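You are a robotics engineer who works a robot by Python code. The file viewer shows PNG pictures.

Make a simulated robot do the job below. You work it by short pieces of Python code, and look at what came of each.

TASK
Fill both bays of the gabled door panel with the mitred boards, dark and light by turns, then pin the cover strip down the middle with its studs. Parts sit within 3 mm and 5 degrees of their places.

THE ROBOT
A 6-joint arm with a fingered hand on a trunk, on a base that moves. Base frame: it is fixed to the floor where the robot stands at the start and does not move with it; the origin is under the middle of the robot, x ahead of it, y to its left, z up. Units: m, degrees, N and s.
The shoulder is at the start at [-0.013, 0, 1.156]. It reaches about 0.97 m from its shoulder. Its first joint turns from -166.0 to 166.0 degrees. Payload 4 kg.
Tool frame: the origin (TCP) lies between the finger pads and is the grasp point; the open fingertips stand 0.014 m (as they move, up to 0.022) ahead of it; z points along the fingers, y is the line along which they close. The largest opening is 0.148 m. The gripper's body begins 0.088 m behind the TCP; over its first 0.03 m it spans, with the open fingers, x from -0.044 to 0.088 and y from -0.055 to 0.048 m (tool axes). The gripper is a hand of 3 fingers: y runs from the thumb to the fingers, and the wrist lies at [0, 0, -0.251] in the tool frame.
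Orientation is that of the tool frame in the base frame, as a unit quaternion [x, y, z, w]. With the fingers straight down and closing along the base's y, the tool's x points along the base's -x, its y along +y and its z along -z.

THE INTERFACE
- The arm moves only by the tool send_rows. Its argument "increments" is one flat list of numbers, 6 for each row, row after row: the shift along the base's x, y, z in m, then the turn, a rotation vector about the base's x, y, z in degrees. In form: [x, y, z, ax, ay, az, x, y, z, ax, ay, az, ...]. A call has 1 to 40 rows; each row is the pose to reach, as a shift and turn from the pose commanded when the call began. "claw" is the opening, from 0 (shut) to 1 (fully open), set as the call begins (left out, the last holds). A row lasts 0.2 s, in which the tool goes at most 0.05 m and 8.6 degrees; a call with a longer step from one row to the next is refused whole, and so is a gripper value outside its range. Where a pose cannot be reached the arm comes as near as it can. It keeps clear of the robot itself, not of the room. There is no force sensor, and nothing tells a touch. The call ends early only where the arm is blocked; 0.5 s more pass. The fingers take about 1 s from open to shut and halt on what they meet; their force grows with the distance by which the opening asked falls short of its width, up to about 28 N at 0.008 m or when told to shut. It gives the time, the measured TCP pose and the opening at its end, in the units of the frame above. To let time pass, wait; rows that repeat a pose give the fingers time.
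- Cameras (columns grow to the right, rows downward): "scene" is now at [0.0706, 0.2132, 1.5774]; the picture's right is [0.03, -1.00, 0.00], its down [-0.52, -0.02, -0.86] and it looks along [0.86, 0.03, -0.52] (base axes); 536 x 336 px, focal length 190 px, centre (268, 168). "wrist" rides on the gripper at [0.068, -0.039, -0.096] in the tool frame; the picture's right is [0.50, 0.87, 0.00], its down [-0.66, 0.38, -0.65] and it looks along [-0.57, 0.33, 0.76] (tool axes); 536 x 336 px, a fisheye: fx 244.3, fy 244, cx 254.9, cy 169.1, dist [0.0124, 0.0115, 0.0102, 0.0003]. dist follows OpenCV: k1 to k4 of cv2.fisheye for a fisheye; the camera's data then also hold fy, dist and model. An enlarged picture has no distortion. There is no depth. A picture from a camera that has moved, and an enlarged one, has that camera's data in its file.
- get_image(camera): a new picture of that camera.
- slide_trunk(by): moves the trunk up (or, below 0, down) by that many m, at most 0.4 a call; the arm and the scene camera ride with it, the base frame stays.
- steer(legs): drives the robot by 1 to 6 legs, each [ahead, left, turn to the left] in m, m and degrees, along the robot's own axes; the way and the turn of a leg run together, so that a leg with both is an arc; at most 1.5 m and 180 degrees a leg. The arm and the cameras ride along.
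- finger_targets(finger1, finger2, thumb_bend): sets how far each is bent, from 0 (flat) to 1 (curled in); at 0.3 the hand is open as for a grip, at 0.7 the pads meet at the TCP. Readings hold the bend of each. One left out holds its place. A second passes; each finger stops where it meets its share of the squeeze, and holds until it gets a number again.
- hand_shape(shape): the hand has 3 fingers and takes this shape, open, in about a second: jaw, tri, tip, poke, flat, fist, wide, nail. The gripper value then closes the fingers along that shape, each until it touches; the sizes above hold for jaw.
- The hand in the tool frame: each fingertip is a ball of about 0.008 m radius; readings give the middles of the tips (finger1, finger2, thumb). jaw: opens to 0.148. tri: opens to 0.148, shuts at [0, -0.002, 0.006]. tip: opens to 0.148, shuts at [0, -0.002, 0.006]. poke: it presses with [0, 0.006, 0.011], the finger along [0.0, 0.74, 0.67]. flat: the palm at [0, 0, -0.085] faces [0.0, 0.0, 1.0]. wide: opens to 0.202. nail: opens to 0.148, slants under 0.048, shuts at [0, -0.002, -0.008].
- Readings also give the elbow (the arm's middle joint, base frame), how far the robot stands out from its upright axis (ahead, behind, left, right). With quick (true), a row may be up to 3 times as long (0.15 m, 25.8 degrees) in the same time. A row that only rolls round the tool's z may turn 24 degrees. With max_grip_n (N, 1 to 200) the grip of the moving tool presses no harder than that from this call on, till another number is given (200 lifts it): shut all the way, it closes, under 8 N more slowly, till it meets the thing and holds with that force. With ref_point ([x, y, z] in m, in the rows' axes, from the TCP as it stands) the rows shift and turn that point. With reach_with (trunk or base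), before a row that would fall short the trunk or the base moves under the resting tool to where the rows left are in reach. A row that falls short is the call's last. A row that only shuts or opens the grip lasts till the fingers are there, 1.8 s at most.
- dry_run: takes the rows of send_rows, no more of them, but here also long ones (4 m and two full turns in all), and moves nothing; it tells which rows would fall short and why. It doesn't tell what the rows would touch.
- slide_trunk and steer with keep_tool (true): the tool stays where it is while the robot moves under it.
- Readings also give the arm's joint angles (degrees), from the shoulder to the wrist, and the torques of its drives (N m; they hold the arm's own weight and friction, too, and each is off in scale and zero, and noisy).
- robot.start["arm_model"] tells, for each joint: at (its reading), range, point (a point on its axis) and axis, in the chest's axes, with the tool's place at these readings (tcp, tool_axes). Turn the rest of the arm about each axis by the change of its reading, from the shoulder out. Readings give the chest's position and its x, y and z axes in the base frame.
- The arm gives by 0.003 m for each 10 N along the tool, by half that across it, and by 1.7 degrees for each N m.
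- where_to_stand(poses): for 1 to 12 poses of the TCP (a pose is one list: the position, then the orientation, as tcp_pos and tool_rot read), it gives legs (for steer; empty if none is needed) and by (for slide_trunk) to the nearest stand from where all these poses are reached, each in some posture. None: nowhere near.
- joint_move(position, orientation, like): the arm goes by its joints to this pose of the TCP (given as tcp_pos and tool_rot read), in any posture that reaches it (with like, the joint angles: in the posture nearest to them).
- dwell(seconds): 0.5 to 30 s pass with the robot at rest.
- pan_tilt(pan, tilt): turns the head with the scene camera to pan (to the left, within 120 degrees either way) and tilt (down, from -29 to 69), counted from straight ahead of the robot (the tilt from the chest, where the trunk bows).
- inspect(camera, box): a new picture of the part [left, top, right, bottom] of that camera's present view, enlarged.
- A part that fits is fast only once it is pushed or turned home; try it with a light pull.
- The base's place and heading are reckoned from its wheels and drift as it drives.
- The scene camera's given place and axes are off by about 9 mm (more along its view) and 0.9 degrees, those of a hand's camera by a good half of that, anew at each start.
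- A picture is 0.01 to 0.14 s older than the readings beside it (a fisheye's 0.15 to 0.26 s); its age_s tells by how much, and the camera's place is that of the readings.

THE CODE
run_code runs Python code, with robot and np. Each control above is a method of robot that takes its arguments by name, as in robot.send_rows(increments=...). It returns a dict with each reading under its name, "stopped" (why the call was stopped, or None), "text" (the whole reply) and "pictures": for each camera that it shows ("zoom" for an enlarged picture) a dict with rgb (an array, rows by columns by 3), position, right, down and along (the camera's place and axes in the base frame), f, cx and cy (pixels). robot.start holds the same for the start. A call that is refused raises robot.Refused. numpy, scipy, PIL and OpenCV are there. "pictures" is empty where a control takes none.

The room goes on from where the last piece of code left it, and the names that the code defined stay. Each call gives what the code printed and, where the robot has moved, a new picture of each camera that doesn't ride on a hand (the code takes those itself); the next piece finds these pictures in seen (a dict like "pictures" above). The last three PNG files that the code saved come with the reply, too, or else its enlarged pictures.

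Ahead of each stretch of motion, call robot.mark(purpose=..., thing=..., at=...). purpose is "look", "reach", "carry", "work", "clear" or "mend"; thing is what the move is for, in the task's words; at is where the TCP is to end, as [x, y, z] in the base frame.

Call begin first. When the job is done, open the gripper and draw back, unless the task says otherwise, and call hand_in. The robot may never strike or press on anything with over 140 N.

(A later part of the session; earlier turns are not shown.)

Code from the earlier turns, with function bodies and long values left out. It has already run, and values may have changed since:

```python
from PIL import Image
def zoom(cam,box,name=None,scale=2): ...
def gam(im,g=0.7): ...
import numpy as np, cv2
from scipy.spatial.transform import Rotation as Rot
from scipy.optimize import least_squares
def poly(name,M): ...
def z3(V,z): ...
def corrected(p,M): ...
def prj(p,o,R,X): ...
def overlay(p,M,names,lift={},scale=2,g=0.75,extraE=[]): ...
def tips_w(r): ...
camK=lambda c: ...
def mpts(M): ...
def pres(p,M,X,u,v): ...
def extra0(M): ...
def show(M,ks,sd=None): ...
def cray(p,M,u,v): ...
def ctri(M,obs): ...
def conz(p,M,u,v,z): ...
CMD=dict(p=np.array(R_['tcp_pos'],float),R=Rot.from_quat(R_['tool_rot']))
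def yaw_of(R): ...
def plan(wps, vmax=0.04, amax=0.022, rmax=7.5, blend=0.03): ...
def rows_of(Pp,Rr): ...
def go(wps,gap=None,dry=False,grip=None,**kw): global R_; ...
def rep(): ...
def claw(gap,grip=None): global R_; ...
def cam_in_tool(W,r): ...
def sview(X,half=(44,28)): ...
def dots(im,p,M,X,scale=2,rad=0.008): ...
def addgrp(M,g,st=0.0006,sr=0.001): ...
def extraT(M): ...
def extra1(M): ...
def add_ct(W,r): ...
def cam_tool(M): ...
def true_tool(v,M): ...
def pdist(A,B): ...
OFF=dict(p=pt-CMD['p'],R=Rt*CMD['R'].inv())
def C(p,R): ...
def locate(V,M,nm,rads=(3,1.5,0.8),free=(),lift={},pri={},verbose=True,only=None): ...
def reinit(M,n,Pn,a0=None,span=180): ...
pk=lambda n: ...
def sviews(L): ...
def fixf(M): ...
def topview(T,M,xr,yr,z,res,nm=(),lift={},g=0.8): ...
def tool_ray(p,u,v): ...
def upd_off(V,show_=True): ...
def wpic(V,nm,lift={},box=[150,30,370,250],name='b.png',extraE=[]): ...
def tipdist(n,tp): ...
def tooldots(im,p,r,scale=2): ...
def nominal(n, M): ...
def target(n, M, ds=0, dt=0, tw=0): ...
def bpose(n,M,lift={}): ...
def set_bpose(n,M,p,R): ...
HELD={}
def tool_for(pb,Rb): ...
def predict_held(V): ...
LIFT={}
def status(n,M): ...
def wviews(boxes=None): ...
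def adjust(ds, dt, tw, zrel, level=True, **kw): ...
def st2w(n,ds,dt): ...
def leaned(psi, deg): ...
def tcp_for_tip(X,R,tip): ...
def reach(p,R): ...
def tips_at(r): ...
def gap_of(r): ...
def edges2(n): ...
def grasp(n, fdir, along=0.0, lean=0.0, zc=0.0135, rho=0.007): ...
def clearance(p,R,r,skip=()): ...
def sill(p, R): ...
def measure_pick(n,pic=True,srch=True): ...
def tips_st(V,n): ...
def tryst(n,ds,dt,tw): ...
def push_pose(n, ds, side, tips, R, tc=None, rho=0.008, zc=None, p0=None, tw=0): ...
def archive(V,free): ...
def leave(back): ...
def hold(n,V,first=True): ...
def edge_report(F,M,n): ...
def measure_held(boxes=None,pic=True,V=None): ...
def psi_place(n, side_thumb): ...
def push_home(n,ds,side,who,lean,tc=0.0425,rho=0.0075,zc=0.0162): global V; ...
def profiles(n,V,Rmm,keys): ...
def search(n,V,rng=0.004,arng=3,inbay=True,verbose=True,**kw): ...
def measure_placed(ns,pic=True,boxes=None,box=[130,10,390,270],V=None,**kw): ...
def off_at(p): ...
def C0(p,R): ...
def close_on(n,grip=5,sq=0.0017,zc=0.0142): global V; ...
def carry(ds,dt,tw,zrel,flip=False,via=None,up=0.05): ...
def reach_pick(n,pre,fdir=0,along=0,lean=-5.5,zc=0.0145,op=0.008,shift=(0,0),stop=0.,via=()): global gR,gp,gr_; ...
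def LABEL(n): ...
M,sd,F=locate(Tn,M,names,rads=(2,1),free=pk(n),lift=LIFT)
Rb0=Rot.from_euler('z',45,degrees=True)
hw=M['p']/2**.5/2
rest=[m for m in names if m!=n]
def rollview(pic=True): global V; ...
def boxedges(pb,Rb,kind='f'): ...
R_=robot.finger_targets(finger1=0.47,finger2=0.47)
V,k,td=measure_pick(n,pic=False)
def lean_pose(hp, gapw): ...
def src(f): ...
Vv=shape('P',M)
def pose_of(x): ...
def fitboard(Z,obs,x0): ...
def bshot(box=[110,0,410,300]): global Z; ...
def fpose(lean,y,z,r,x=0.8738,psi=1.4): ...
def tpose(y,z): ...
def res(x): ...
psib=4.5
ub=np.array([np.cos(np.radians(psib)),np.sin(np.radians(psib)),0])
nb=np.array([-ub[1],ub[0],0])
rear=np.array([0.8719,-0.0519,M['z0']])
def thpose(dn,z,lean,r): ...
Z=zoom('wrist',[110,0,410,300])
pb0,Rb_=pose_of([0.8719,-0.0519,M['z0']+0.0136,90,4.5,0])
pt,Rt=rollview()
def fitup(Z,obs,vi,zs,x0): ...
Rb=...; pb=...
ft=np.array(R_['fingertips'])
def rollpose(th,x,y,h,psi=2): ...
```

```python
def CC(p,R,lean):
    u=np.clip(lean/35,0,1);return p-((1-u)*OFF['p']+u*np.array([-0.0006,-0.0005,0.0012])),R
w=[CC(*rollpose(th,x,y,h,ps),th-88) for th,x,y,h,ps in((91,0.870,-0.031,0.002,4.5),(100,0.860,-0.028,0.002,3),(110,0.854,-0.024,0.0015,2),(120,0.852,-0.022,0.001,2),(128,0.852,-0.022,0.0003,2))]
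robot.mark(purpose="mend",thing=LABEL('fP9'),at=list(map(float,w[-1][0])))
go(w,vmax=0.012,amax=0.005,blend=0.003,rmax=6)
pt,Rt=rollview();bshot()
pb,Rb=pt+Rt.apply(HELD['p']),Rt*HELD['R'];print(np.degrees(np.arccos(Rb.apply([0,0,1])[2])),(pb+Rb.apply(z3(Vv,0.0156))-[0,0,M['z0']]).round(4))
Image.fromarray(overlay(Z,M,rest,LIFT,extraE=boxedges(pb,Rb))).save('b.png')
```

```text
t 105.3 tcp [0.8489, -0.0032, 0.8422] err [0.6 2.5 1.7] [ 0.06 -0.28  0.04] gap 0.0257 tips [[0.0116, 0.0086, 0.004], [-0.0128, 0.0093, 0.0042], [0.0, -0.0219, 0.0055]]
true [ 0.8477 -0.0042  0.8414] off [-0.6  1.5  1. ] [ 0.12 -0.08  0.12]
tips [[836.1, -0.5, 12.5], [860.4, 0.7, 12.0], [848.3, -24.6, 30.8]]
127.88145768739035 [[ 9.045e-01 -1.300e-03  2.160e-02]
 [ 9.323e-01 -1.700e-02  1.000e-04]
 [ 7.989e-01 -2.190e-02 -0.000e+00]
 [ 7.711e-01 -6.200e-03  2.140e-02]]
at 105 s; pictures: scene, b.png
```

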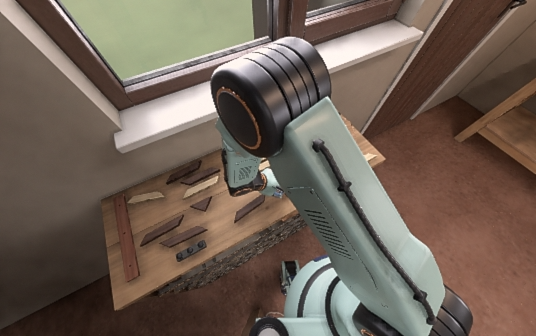

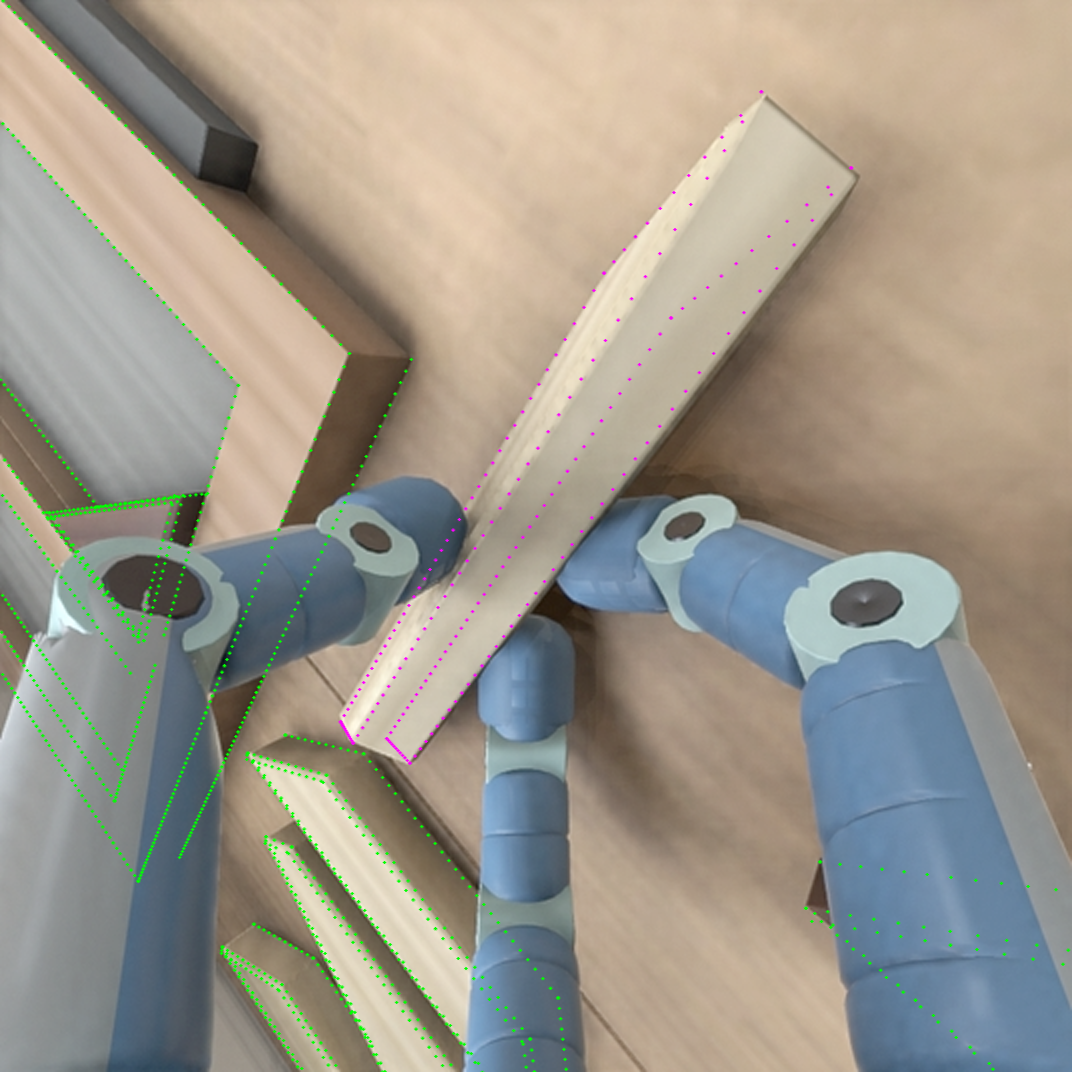

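```python
R_=robot.finger_targets(thumb_bend=0.44);rep()
pt,Rt=rollview();bshot();Image.fromarray(overlay(Z,M,rest,LIFT,extraE=boxedges(pb,Rb))).save('b.png')
```

```text
t 106.5 tcp [0.8487, -0.0033, 0.8421] err [0.4 2.4 1.6] [0.2  0.02 0.17] gap 0.0293 tips [[0.0094, 0.0059, 0.002], [-0.0121, 0.0059, 0.0032], [0.0, -0.037, 0.0085]]
true [ 0.8475 -0.0043  0.8415] off [-0.8  1.4  1. ] [ 0.16 -0.02  0.09]
tips [[838.1, -1.3, 15.8], [859.6, -1.5, 15.0], [848.5, -38.3, 38.0]]
at 106 s; pictures: scene, b.png
```

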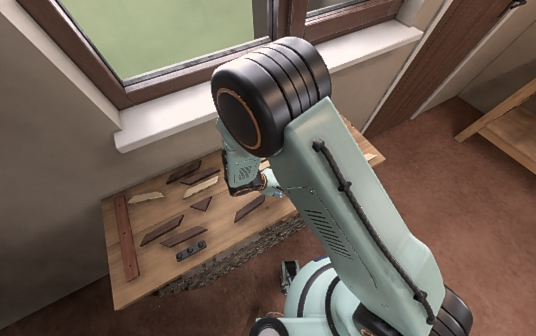

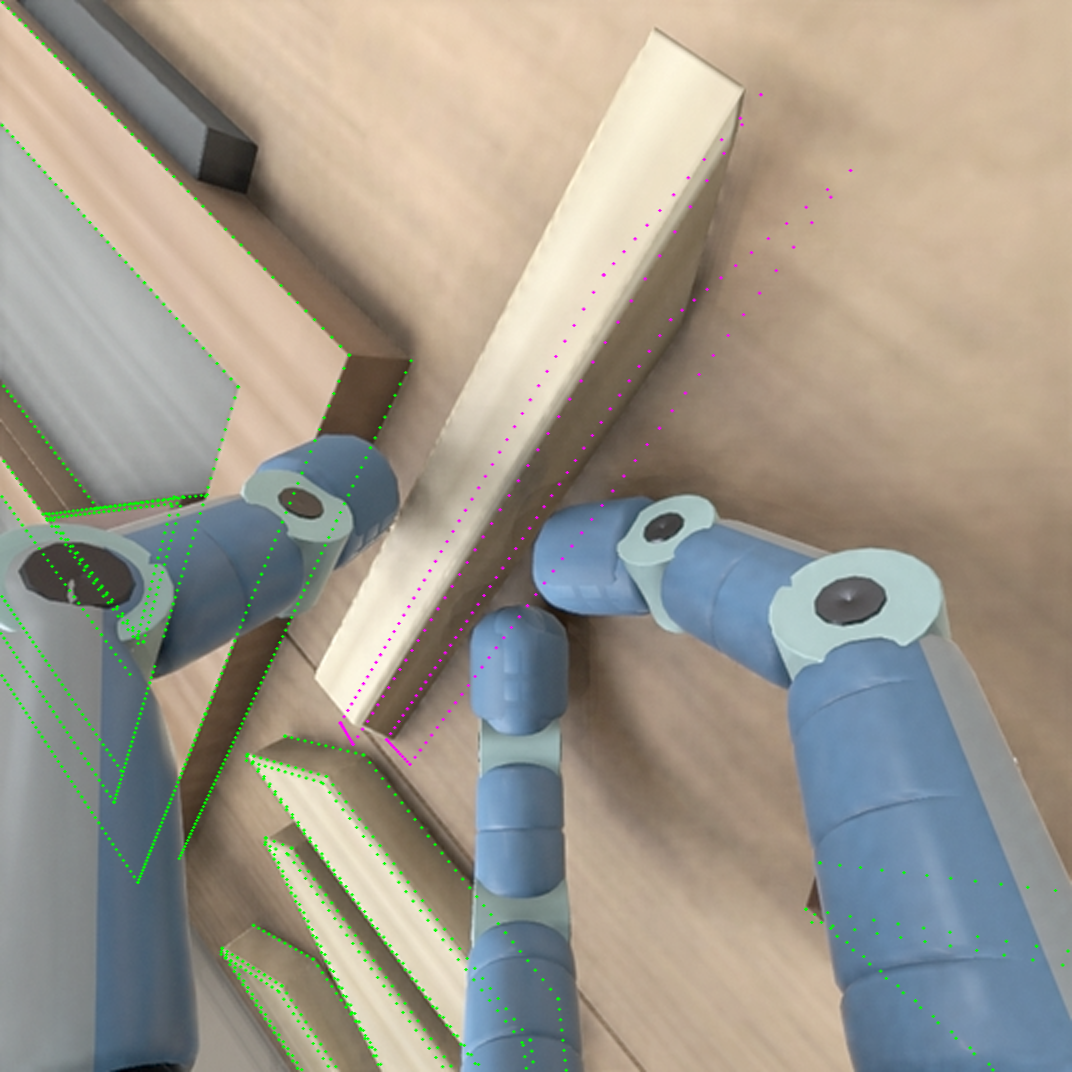

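```python
pb,Rb,xb=fitup(Z,[[655,29],[745,91],[316,678],[360,727],[395,738]],[3,3,0,0,1],[0.0014,0.0156,0.0014,0.0156,0.0156],[0.85,-0.035,0.834,90,2,0])
Image.fromarray(overlay(Z,M,rest,LIFT,extraE=boxedges(pb,Rb))).save('b.png')
Z1=zoom('wrist',[180,100,270,190]);Image.fromarray(gam(Z1['rgb'])).resize((804,804),Image.BICUBIC).save('z.png')
```

```text
9.41 [ 8.52400e-01 -3.48000e-02  8.33300e-01  9.27829e+01  2.21480e+00
 -1.20300e-01] [ 0.7  0.9 -0.5 -1.1  2.1  2.1 -0.9 -1.6 -1.9 -0.1 -0.1]
[[905.4, -32.0, 26.5], [932.7, -32.2, -0.7], [799.3, -37.6, -0.6], [772.1, -37.4, 26.5]]
[[904.7, -15.0, 25.7], [932.0, -15.2, -1.5], [798.6, -20.6, -1.5], [771.4, -20.4, 25.7]]
at 106 s; pictures: b.png, z.png
```

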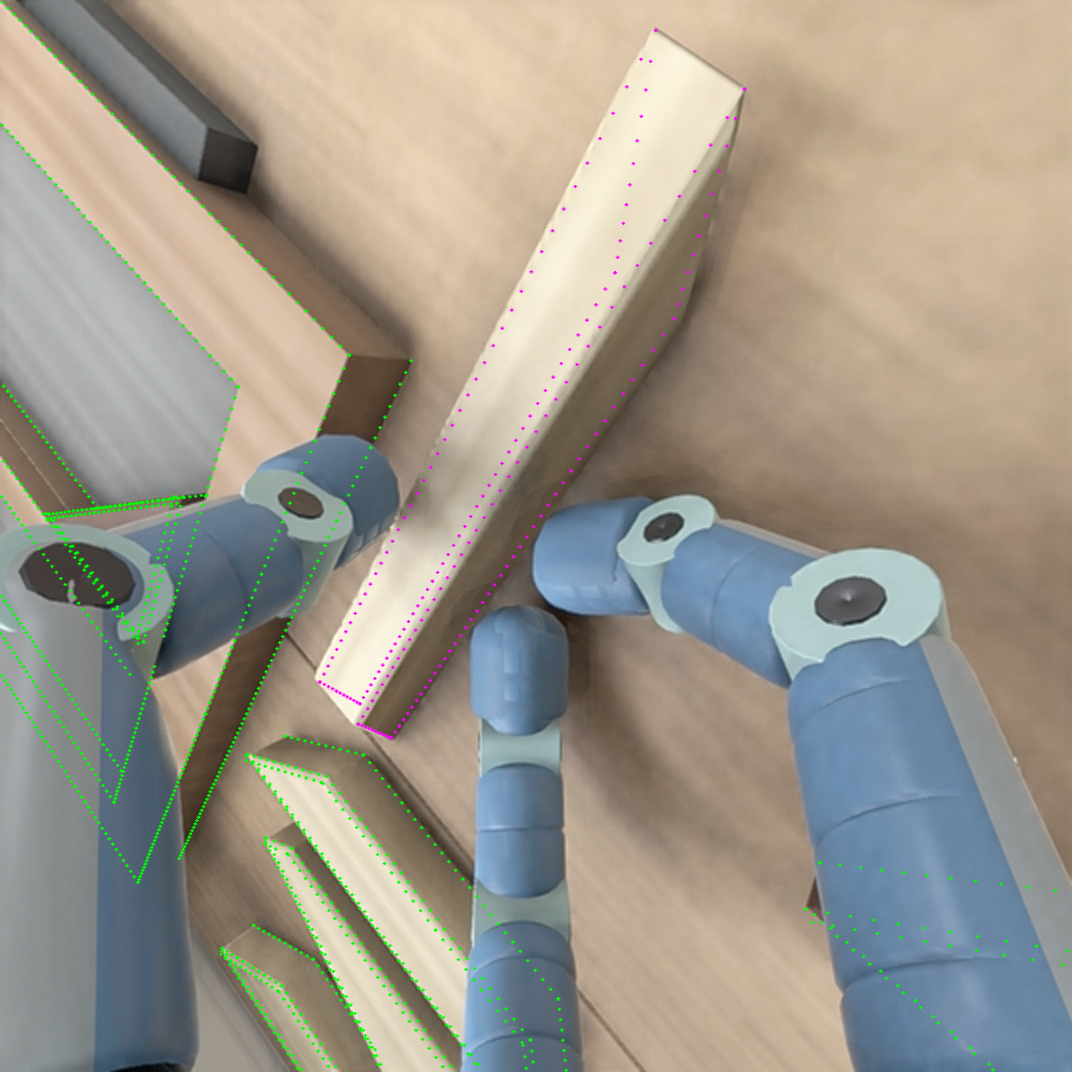

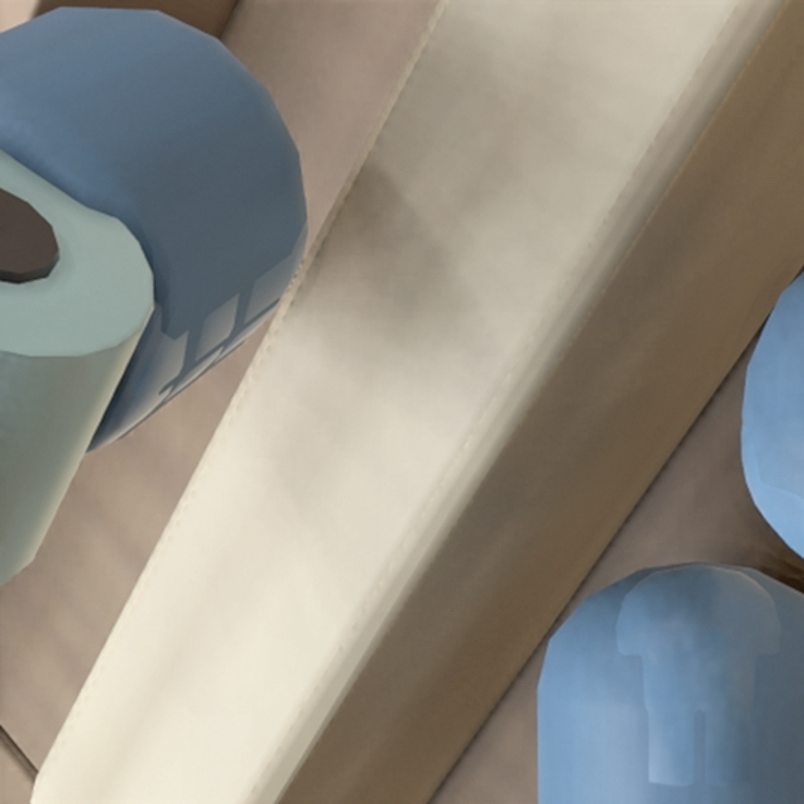

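```python
ft=np.array(R_['fingertips']);R=Rot.from_rotvec(np.radians(4.5)*np.array([1,0.035,0]))*Rt
def tpose(y,z): return C(np.array([0.851,y,M['z0']+z])-R.apply(ft[2]),R)
yp=-0.0193;x0=0.6
def curve(ph):
    f=np.radians(ph);u=x0+8*f;return yp+(35.2*np.sin(f)-u*np.cos(f))*1e-3,(35.2*np.cos(f)+u*np.sin(f))*1e-3+0.0002
w=[tpose(-0.024,0.0395),tpose(yp-0.0008,0.0385),tpose(*curve(0))]
print(((w[-1][0]+OFF['p']+R.apply(ft)-[0,0,M['z0']])*1e3).round(1).tolist(),[np.round(curve(a),4) for a in(10,20,30,38)])
robot.mark(purpose="mend",thing=LABEL('fP9'),at=list(map(float,tpose(*curve(38))[0])))
go(w,vmax=0.006,amax=0.003,blend=0.002,rmax=5)
pt,Rt=rollview();bshot();Image.fromarray(overlay(Z,M,rest,LIFT,extraE=boxedges(pb,Rb))).save('b.png')
Z1=zoom('wrist',[180,100,270,190]);Image.fromarray(gam(Z1['rgb'])).resize((804,804),Image.BICUBIC).save('z.png');print(R_['joint torques'])
```

```text
[[840.5, 18.7, 16.2], [862.1, 18.7, 15.3], [851.0, -19.9, 35.4]] [array([-0.0152,  0.0352]), array([-0.0104,  0.0344]), array([-0.0058,  0.0331]), array([-0.0023,  0.0316])]
t 108.0 tcp [0.8511, 0.0142, 0.8415] err [0.3 0.3 0.9] [-0.2  -0.08  0.18] gap 0.0477 tips [[0.0094, 0.0059, 0.002], [-0.0121, 0.0059, 0.0032], [-0.0004, -0.056, 0.0064]]
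true [0.8501 0.0139 0.8422] off [-0.7  0.   1.6] [-0.29 -0.1   0.14]
tips [[840.7, 17.3, 16.8], [862.2, 17.3, 16.0], [851.9, -35.4, 49.0]]
[-0.95, -16.9, -1.4, -1.96, -0.35, 0.71, 0.11]
at 108 s; pictures: scene, b.png, z.png
```

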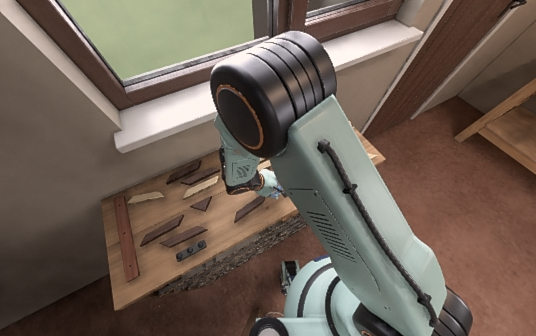

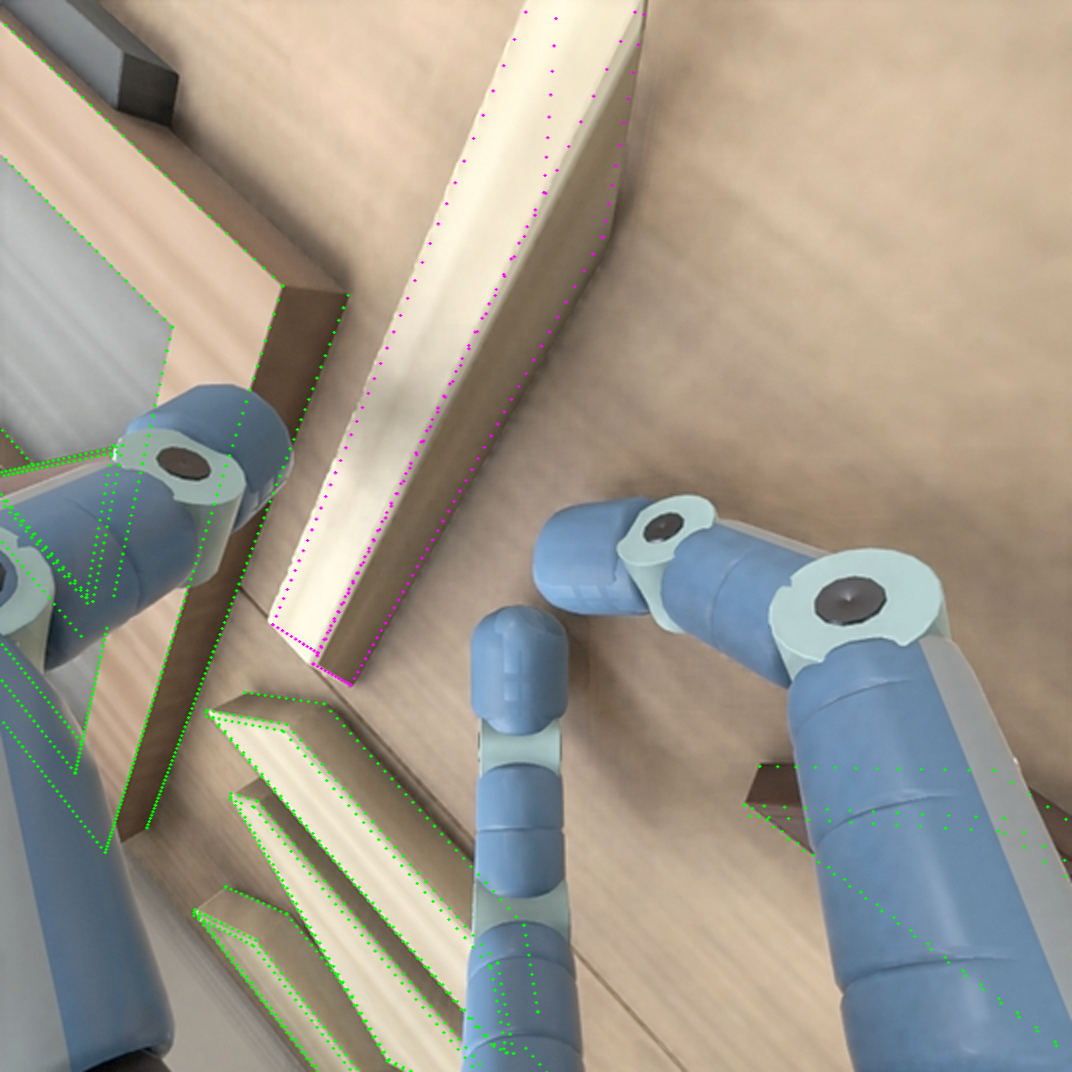

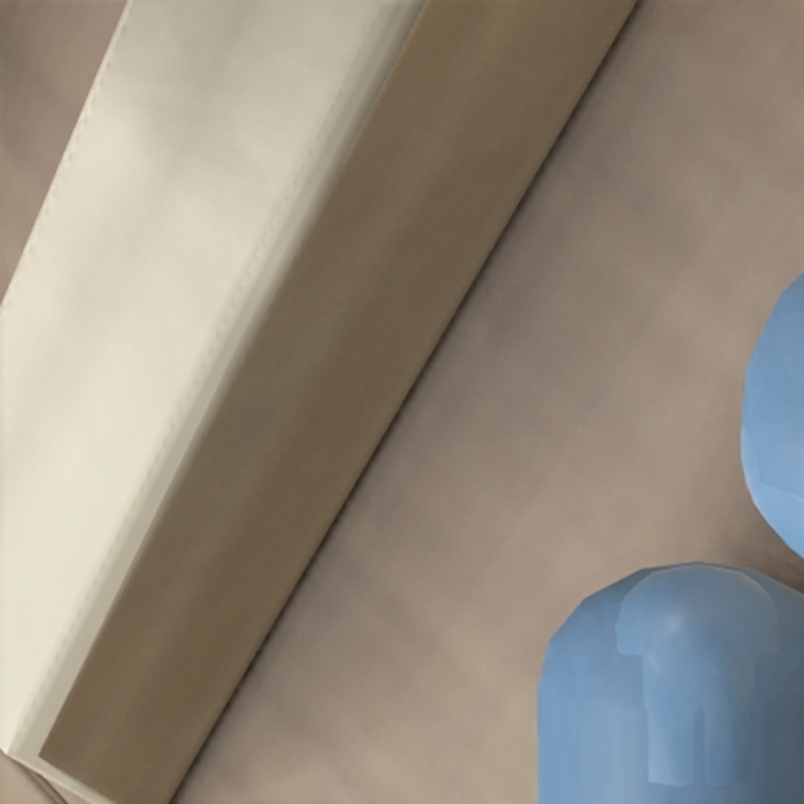

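```python
ft=np.array(R_['fingertips']);R=Rot.from_rotvec(np.radians(14.5)*np.array([1,0.035,0]))*Rt
w=[tpose(-0.022,0.041),tpose(yp-0.0008,0.0385),tpose(*curve(0))]
print(((w[-1][0]+OFF['p']+R.apply(ft)-[0,0,M['z0']])*1e3).round(1).tolist())
go(w,vmax=0.006,amax=0.003,blend=0.002,rmax=5)
pt,Rt=rollview();bshot();Image.fromarray(overlay(Z,M,rest,LIFT,extraE=boxedges(pb,Rb))).save('b.png')
Z1=zoom('wrist',[150,80,240,170]);Image.fromarray(gam(Z1['rgb'])).resize((804,804),Image.BICUBIC).save('z.png');print(R_['joint torques'])
```

```text
[[839.5, 39.2, 17.5], [861.0, 39.4, 16.5], [851.0, -19.9, 35.4]]
t 109.7 tcp [0.8498, 0.0348, 0.8422] err [0.  0.1 1.9] [0.06 0.07 0.11] gap 0.0472 tips [[0.0094, 0.0059, 0.002], [-0.0121, 0.0059, 0.0032], [-0.0004, -0.056, 0.0064]]
true [0.8494 0.0348 0.842 ] off [-0.4  0.1  1.7] [-0.01  0.08  0.27]
tips [[839.9, 39.3, 17.7], [861.4, 39.6, 16.6], [851.5, -19.9, 35.2]]
[-1.6, -16.52, -1.1, -2.38, -0.25, 0.43, 0.17]
at 110 s; pictures: scene, b.png, z.png
```

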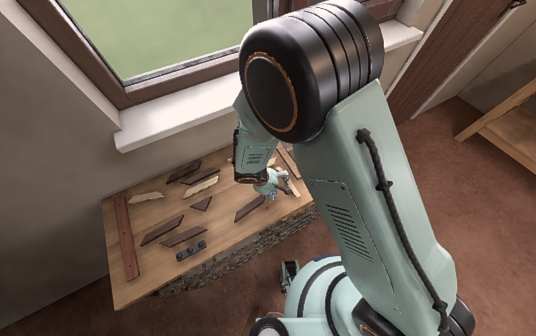

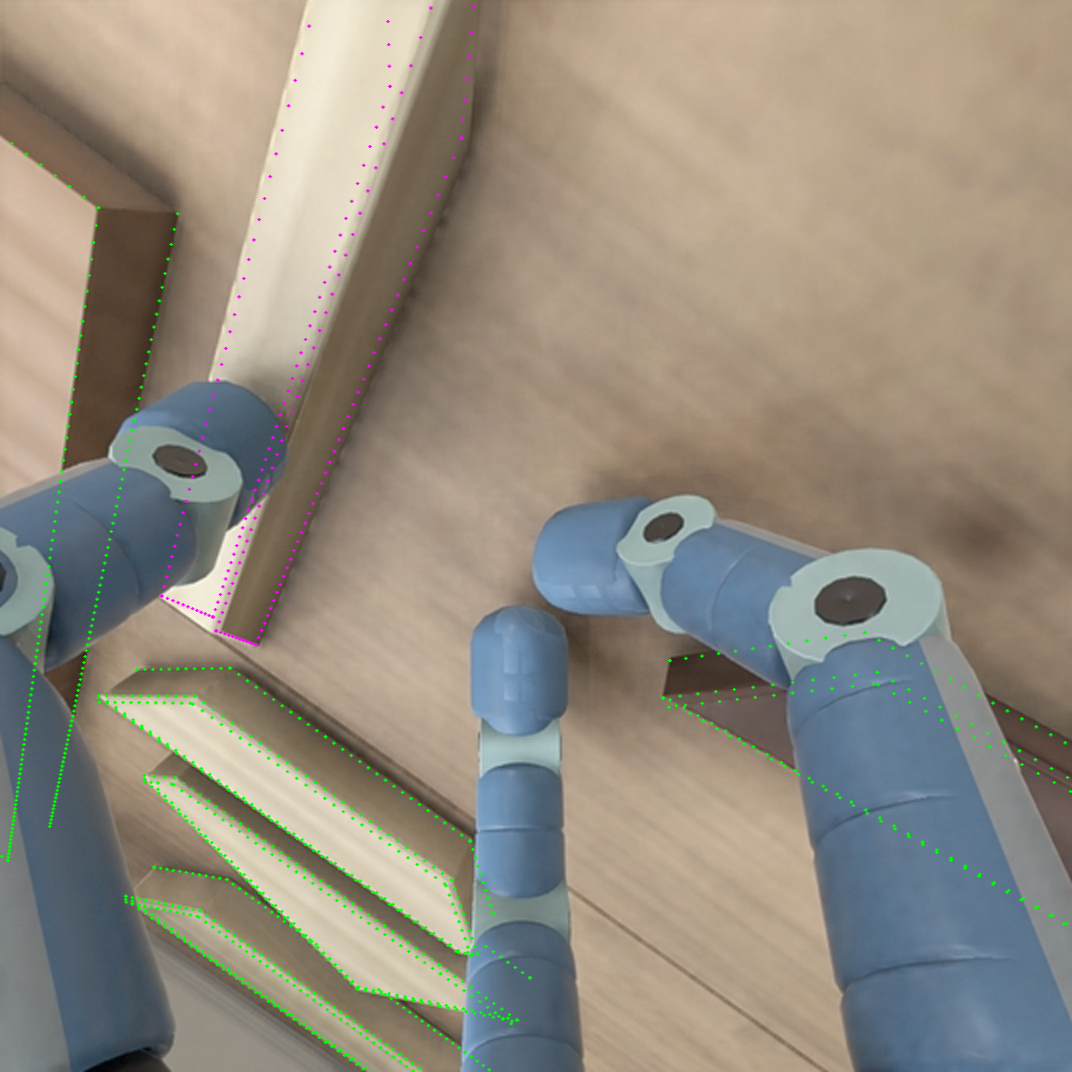

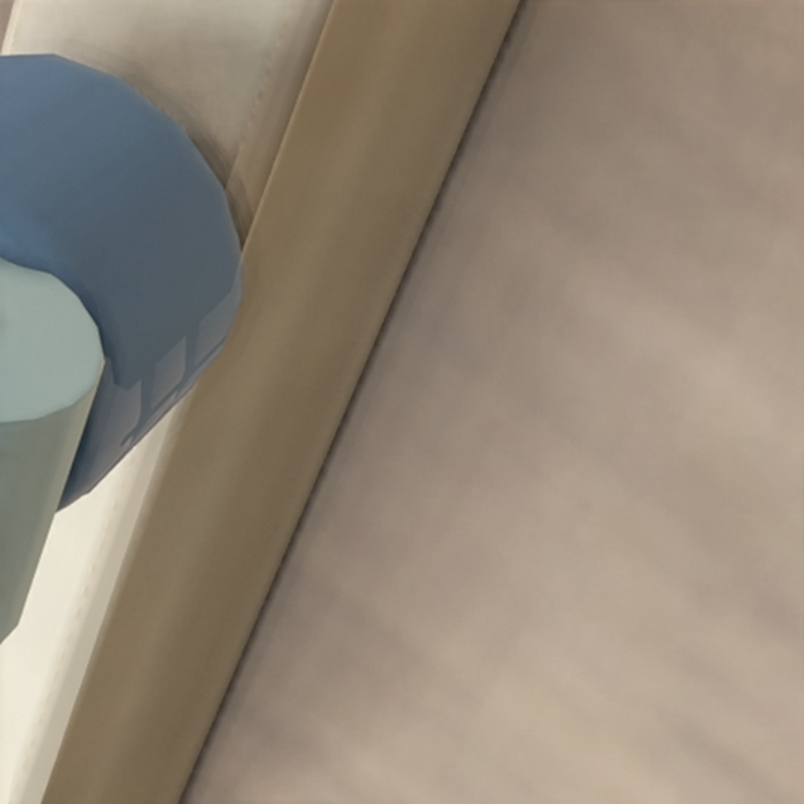

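```python
Rs0=Rt
def tp2(ph,dz=0,dy=0):
    f=np.radians(ph);g=min(ph,40)/40*15;u=x0+8*(f+np.radians(g));y=yp+(35.2*np.sin(f)-u*np.cos(f))*1e-3+dy;z=(35.2*np.cos(f)+u*np.sin(f))*1e-3-0.0007+dz
    R=Rot.from_rotvec(np.radians(g)*np.array([1,0.035,0]))*Rs0
    return C(np.array([0.8515,y,M['z0']+z])-R.apply(ft[2]),R)
w=[tp2(a) for a in(0,10,20,30,42)]+[tp2(42,0.010,0.001)]
for p,R in w: print(((p+OFF['p']+R.apply(ft)-[0,0,M['z0']])*1e3).round(1).tolist())
print(poly('fP5',M).round(3))
go(w,vmax=0.005,amax=0.003,blend=0.0005,rmax=4)
pt,Rt=rollview();bshot([60,0,380,320])
sv=sview([0.85,-0.02,0.83],half=(30,20));Image.fromarray(overlay(sv,M,rest,LIFT)).save('s.png')
```

```text
[[839.9, 39.3, 17.0], [861.4, 39.5, 15.9], [851.2, -19.9, 34.5]]
[[839.8, 44.6, 20.8], [861.3, 44.8, 19.7], [851.2, -15.7, 34.4]]
[[839.8, 49.6, 24.3], [861.3, 49.9, 23.2], [851.2, -11.4, 33.9]]
[[839.8, 54.3, 27.4], [861.3, 54.7, 26.2], [851.2, -7.2, 33.0]]
[[839.8, 59.6, 29.7], [861.3, 60.1, 28.5], [851.2, -2.1, 31.2]]
[[839.8, 60.6, 39.7], [861.3, 61.1, 38.5], [851.2, -1.1, 41.2]]
[[0.821 0.092]
 [0.853 0.069]
 [0.831 0.201]
 [0.8   0.224]]
t 111.7 tcp [0.8498, 0.0562, 0.8619] err [0.1 1.1 1.1] [-0.06  0.03  0.2 ] gap 0.048 tips [[0.0094, 0.0059, 0.002], [-0.0121, 0.0059, 0.0032], [-0.0004, -0.056, 0.0064]]
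true [0.8497 0.0559 0.8605] off [ 0.   0.8 -0.3] [0.06 0.06 0.14]
tips [[840.1, 61.3, 37.6], [861.6, 61.8, 36.4], [851.7, -0.5, 39.1]]
at 112 s; pictures: scene, b.png, s.png
```

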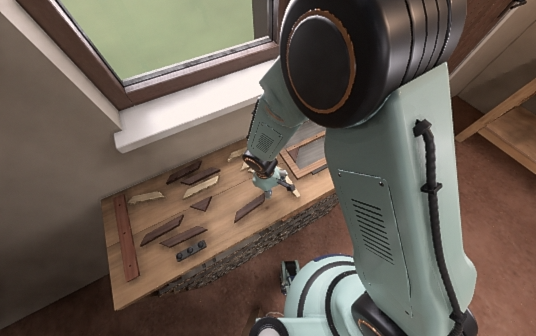

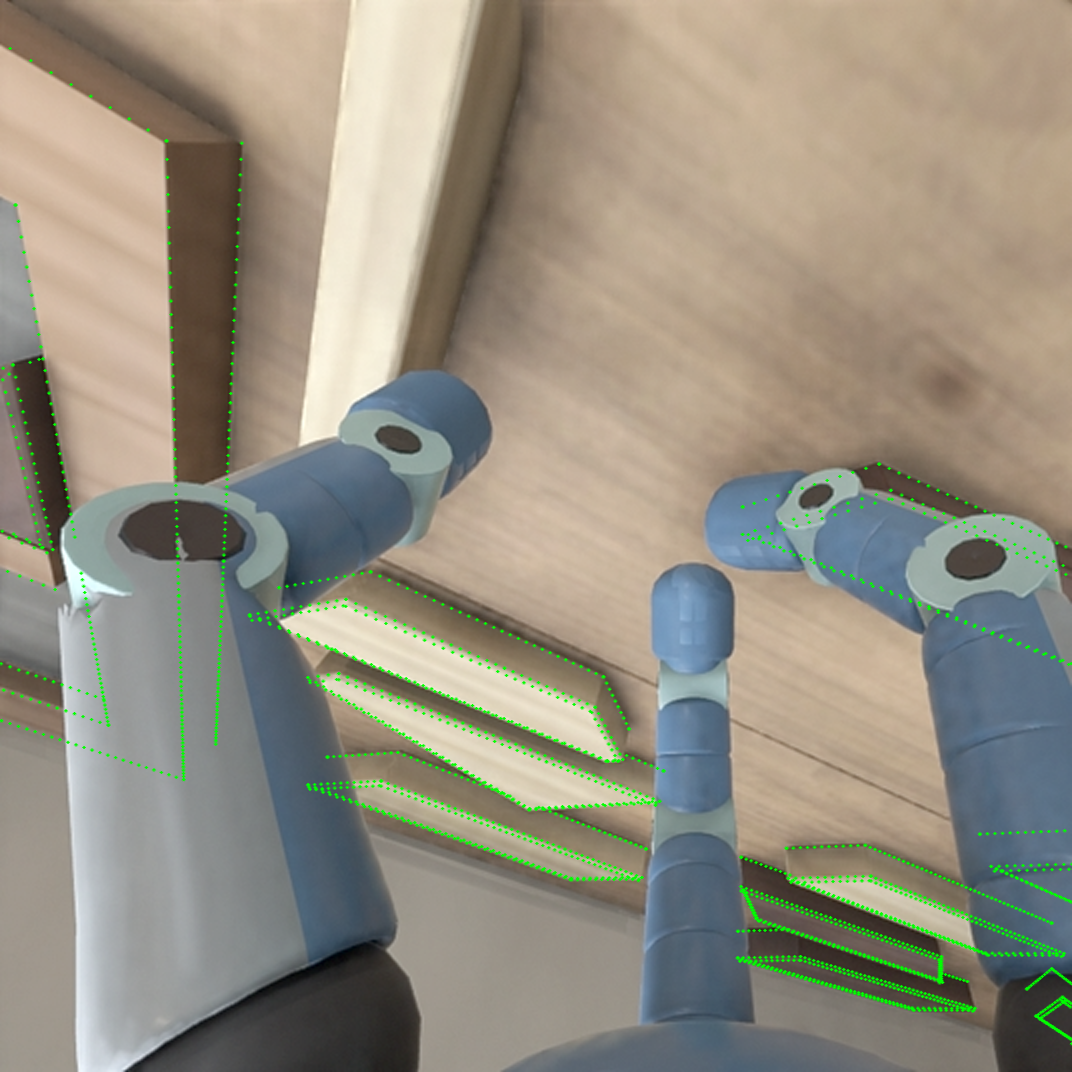

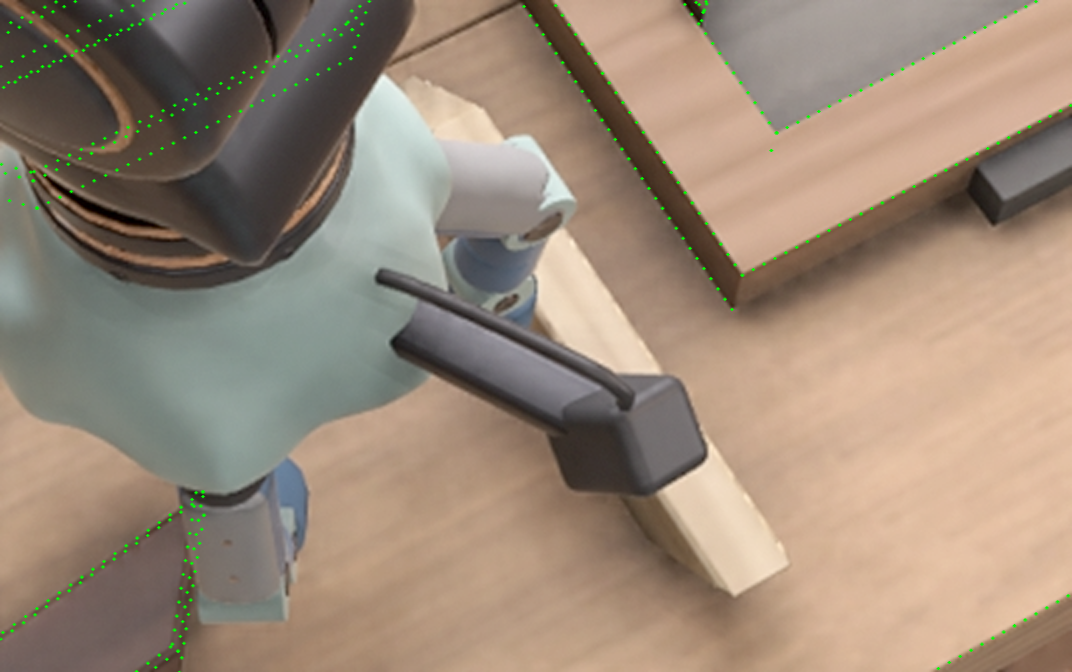

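```python
pb,Rb=pose_of([0.8524,-0.0350,M['z0']+0.0136,90,2.2,0]);Image.fromarray(overlay(Z,M,rest,LIFT,extraE=boxedges(pb,Rb))).save('a.png')
psib=2.2;ub=np.array([np.cos(np.radians(psib)),np.sin(np.radians(psib)),0]);nb=np.array([-ub[1],ub[0],0]);rear=np.array([0.8524,-0.0350,M['z0']])
p,R=thpose(-0.0135,0.0185,-7,0.027);print(((p+R.apply(tips_at(0.027))-[0,0,M['z0']])*1e3).round(1).tolist())
robot.mark(purpose="mend",thing=LABEL('fP9'),at=list(map(float,p)))
go([C0(*thpose(0.012,0.043,0,0.027)),C0(*thpose(-0.0135,0.043,-7,0.027)),C0(p,R)],gap=gap_of(0.027),vmax=0.016,amax=0.007,blend=0.006,rmax=6)
pt,Rt=rollview();bshot();Image.fromarray(overlay(Z,M,rest,LIFT,extraE=boxedges(pb,Rb))).save('b.png')
```

```text
[[828.0, -9.2, 23.4], [874.7, -7.4, 23.4], [852.9, -48.5, 18.5]]
t 113.8 tcp [0.8515, -0.0224, 0.8478] err [0.3 1.2 1.1] [-0.23 -0.25 -0.03] gap 0.0397 tips [[0.0241, 0.0145, 0.0061], [-0.0239, 0.0145, 0.0064], [-0.0004, -0.027, 0.0048]]
true [ 0.8503 -0.0239  0.849 ] off [-0.9 -0.3  2.3] [-0.18 -0.21 -0.04]
tips [[825.6, -9.7, 24.2], [873.6, -7.8, 24.1], [851.7, -50.1, 20.7]]
at 114 s; pictures: scene, a.png, b.png
```

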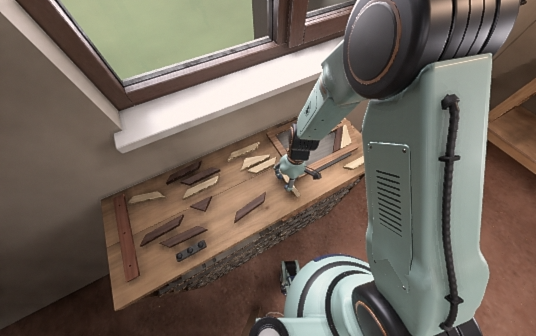

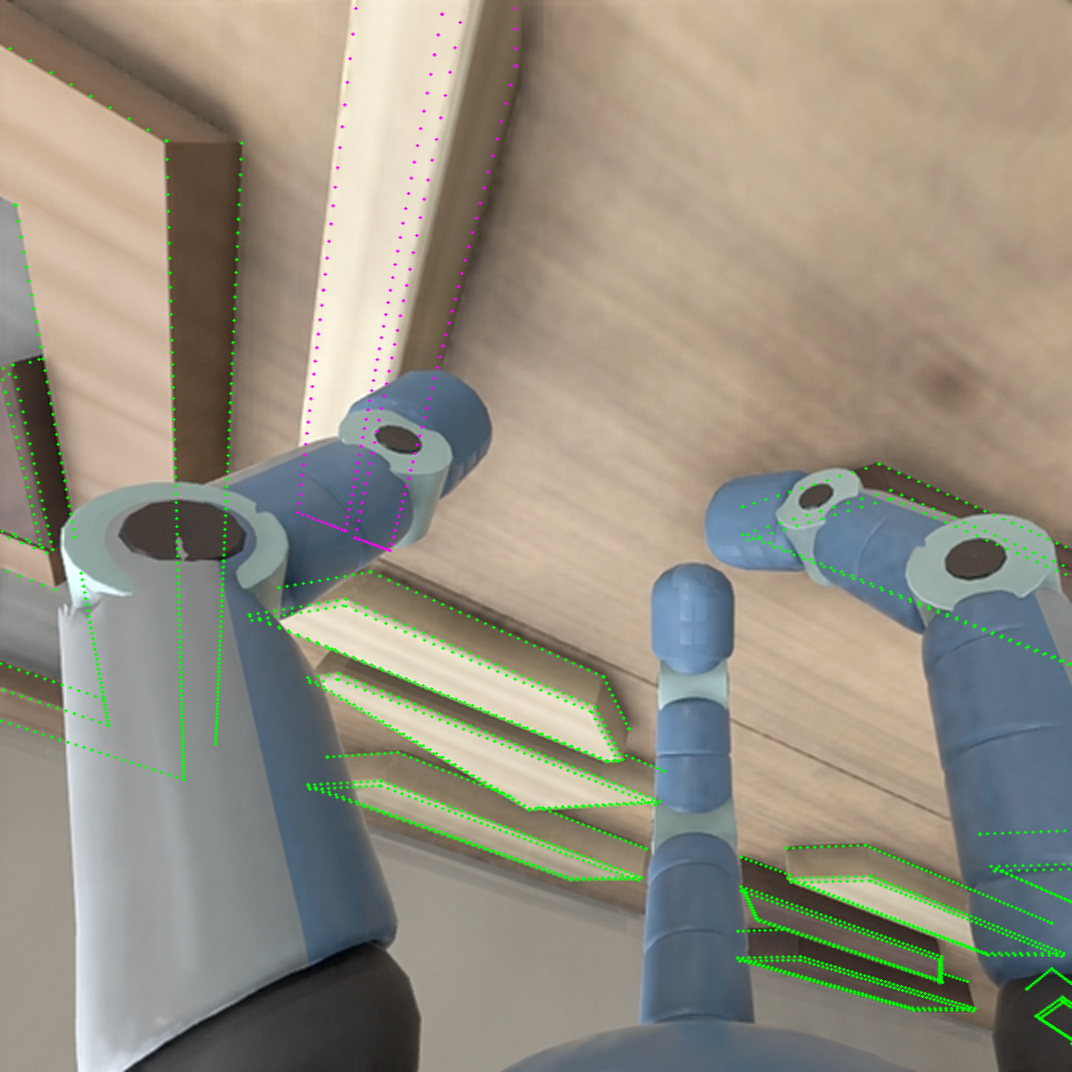

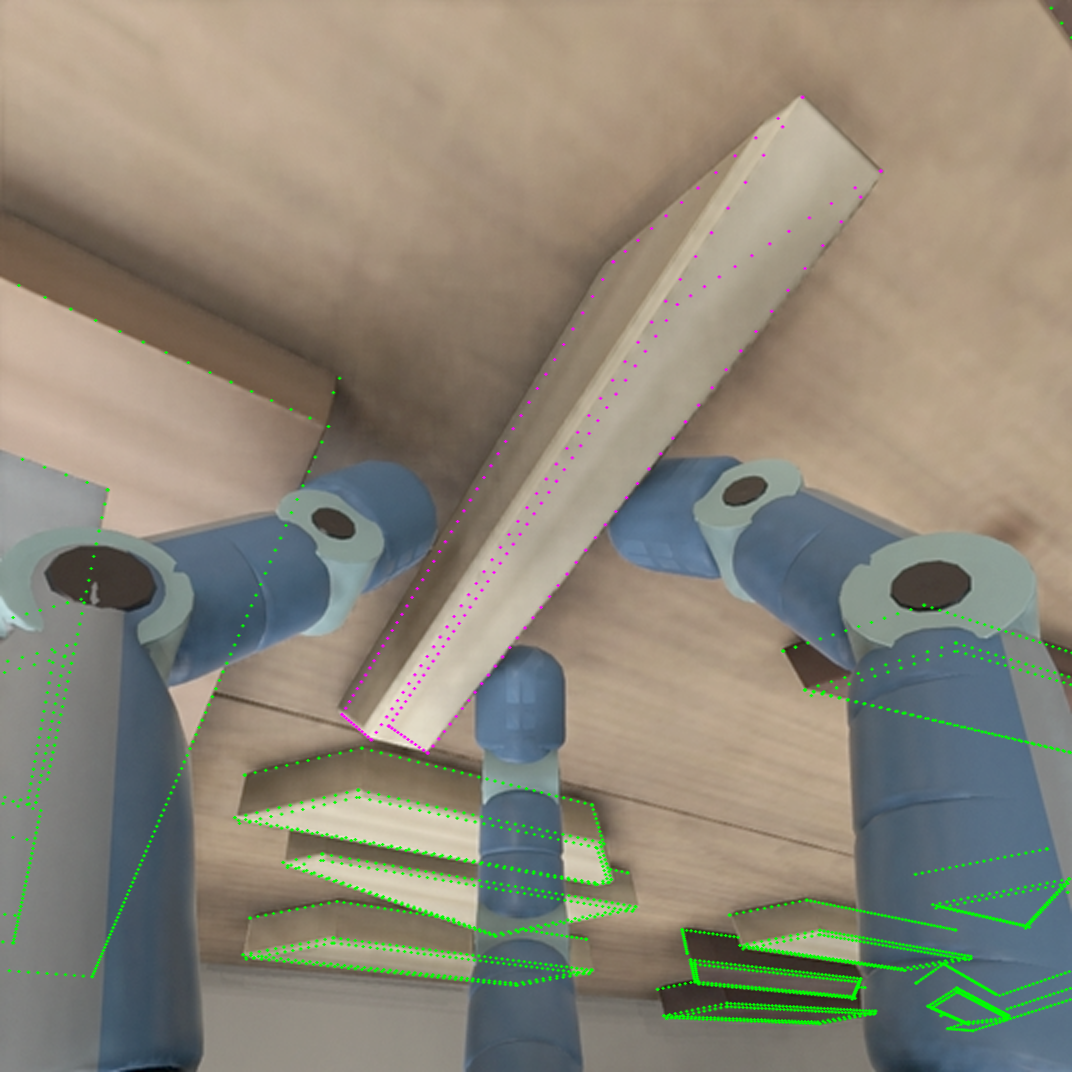

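```python
go([(CMD['p']+[0,0.0012,-0.0016],CMD['R'])],vmax=0.004,amax=0.008)
claw(gap_of(0.0160),grip=5)
pt,Rt=rollview();bshot();Image.fromarray(overlay(Z,M,rest,LIFT,extraE=boxedges(pb,Rb))).save('b.png')
```

```text
t 114.5 tcp [0.851, -0.0206, 0.8458] err [-0.2  1.8  0.7] [-0.23 -0.25 -0.03] gap 0.0397 tips [[0.0241, 0.0145, 0.0061], [-0.0239, 0.0145, 0.0064], [-0.0004, -0.027, 0.0048]]
t 115.4 tcp [0.8511, -0.0206, 0.846] err [-0.1  1.8  0.9] [-0.23 -0.25 -0.03] gap 0.0272 tips [[0.0161, 0.0094, 0.0057], [-0.0148, 0.009, 0.0062], [0.0006, -0.024, 0.0063]]
true [ 0.8505 -0.0214  0.8453] off [-0.7  1.   0.2] [-0.21 -0.23 -0.09]
tips [[834.0, -12.0, 20.3], [864.9, -11.2, 19.9], [850.8, -44.5, 15.9]]
at 115 s; pictures: scene, b.png
```

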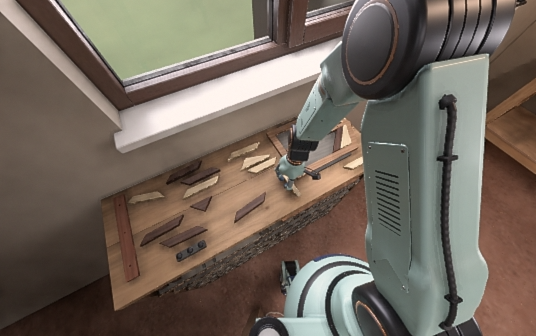

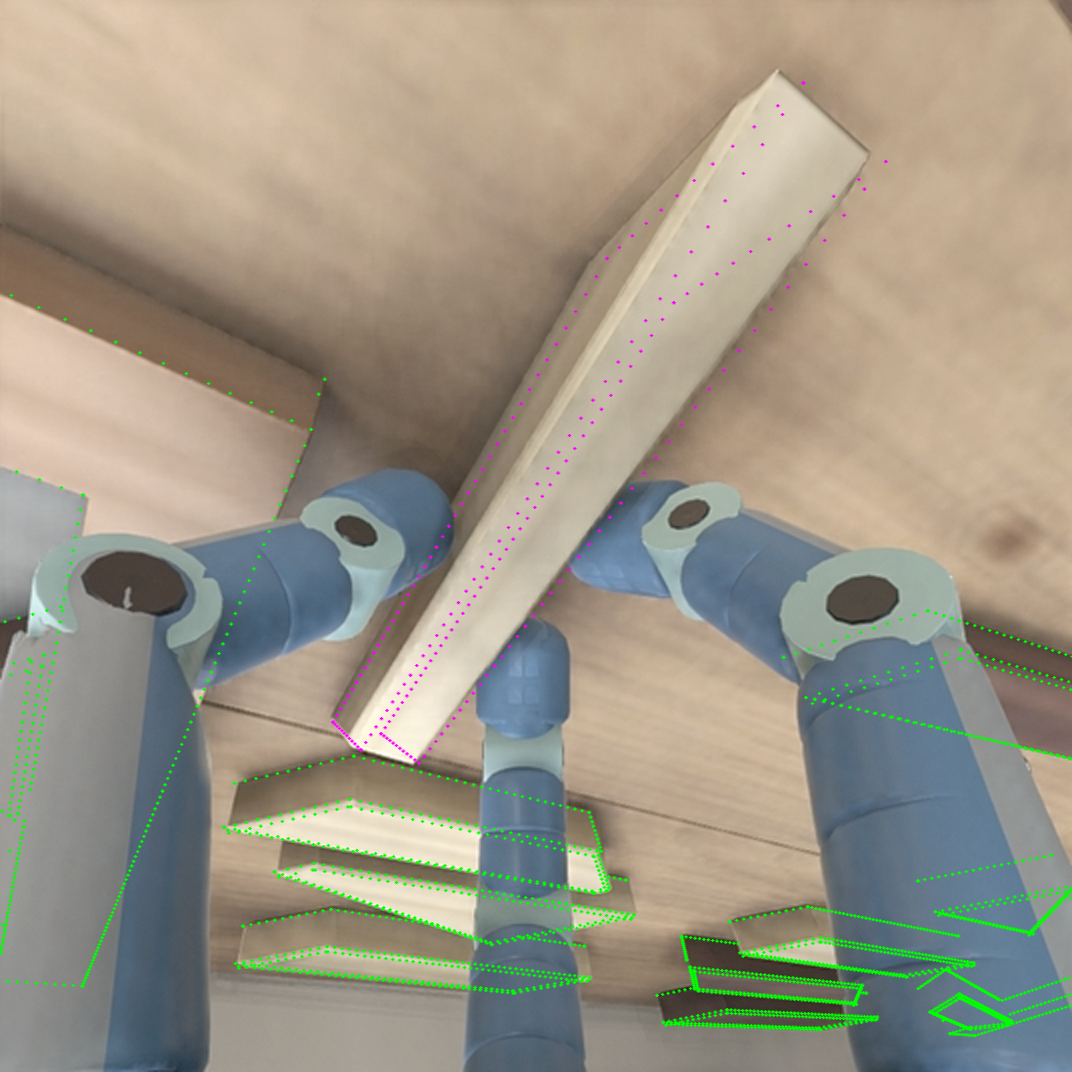

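```python
pb,Rb,xb=fitup(Z,[[778,70],[870,154],[349,744],[412,765],[333,718],[590,262]],[3,3,0,0,1,2],[0.0014,0.0156,0.0014,0.0156,0.0014,0.0014],[0.85,-0.035,0.834,90,2,0])
assert abs(xb[3]-90)<7
HELD.update(n='fP9',p=Rt.inv().apply(pb-pt),R=Rt.inv()*Rb);ft=np.array(R_['fingertips'])
low=(pb+Rb.apply(np.r_[z3(Vv,0.0014),z3(Vv,0.0156)]))[:,2].min()-M['z0'];print('low',low)
def CC(p,R,u): return p-((1-u)*OFF['p']+u*np.array([-0.0006,0.0008,0.001])),R
w=[CC(*rollpose(th,x,y,h,2),(th-90)/37) for th,x,y,h in((93,0.852,-0.020,0.0012),(105,0.851,-0.020,0.0012),(116,0.850,-0.020,0.001),(127,0.850,-0.020,0.0002))]
p,R=rollpose(127,0.85,-0.02,0.0002);print(((p+R.apply(ft)-[0,0,M['z0']])*1e3).round(1).tolist(),((p+R.apply(tips_at(0.03))-[0,0,M['z0']])*1e3).round(1).tolist())
robot.mark(purpose="mend",thing=LABEL('fP9'),at=list(map(float,w[-1][0])))
go(w,vmax=0.012,amax=0.005,blend=0.003,rmax=6)
pt,Rt=rollview();bshot()
pb,Rb=pt+Rt.apply(HELD['p']),Rt*HELD['R'];print(np.degrees(np.arccos(Rb.apply([0,0,1])[2])),(pb+Rb.apply(z3(Vv,0.0156))-[0,0,M['z0']]).round(4))
Image.fromarray(overlay(Z,M,rest,LIFT,extraE=boxedges(pb,Rb))).save('b.png')
```

```text
19.74 [ 8.53200e-01 -3.68000e-02  8.33400e-01  8.73442e+01  2.94010e+00
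  3.34400e-01] [ 0.2  1.4 -2.2 -1.2  1.3  2.  -1.3 -0.9 -1.2  1.9  3.5 -2.4  0.3]
[[906.3, -35.0, 26.6], [933.4, -32.5, -0.5], [800.1, -38.6, -0.5], [773.0, -41.1, 26.7]]
[[905.6, -18.0, 27.4], [932.6, -15.5, 0.2], [799.3, -21.6, 0.3], [772.2, -24.1, 27.4]]
low -0.00047463818281834325
[[831.3, -0.6, 9.7], [862.2, -0.2, 9.8], [847.5, -28.4, 27.5]] [[821.3, 3.8, 6.5], [873.2, 5.4, 6.9], [848.2, -33.2, 31.1]]
t 117.8 tcp [0.848, -0.0046, 0.8408] err [-0.   1.1  1.7] [-0.02 -0.14  0.09] gap 0.0248 tips [[0.0123, 0.0076, 0.0036], [-0.0134, 0.0078, 0.0042], [0.0005, -0.0223, 0.0066]]
true [ 0.8478 -0.0052  0.8399] off [-0.3  0.5  0.9] [-0.04 -0.06  0.  ]
tips [[835.4, -1.1, 12.3], [861.1, -0.5, 12.0], [847.9, -27.5, 26.2]]
127.04518131777519 [[ 9.029e-01 -2.100e-03  2.180e-02]
 [ 9.306e-01 -1.750e-02  2.000e-04]
 [ 7.972e-01 -2.220e-02  0.000e+00]
 [ 7.695e-01 -6.800e-03  2.170e-02]]
at 118 s; pictures: scene, b.png
```

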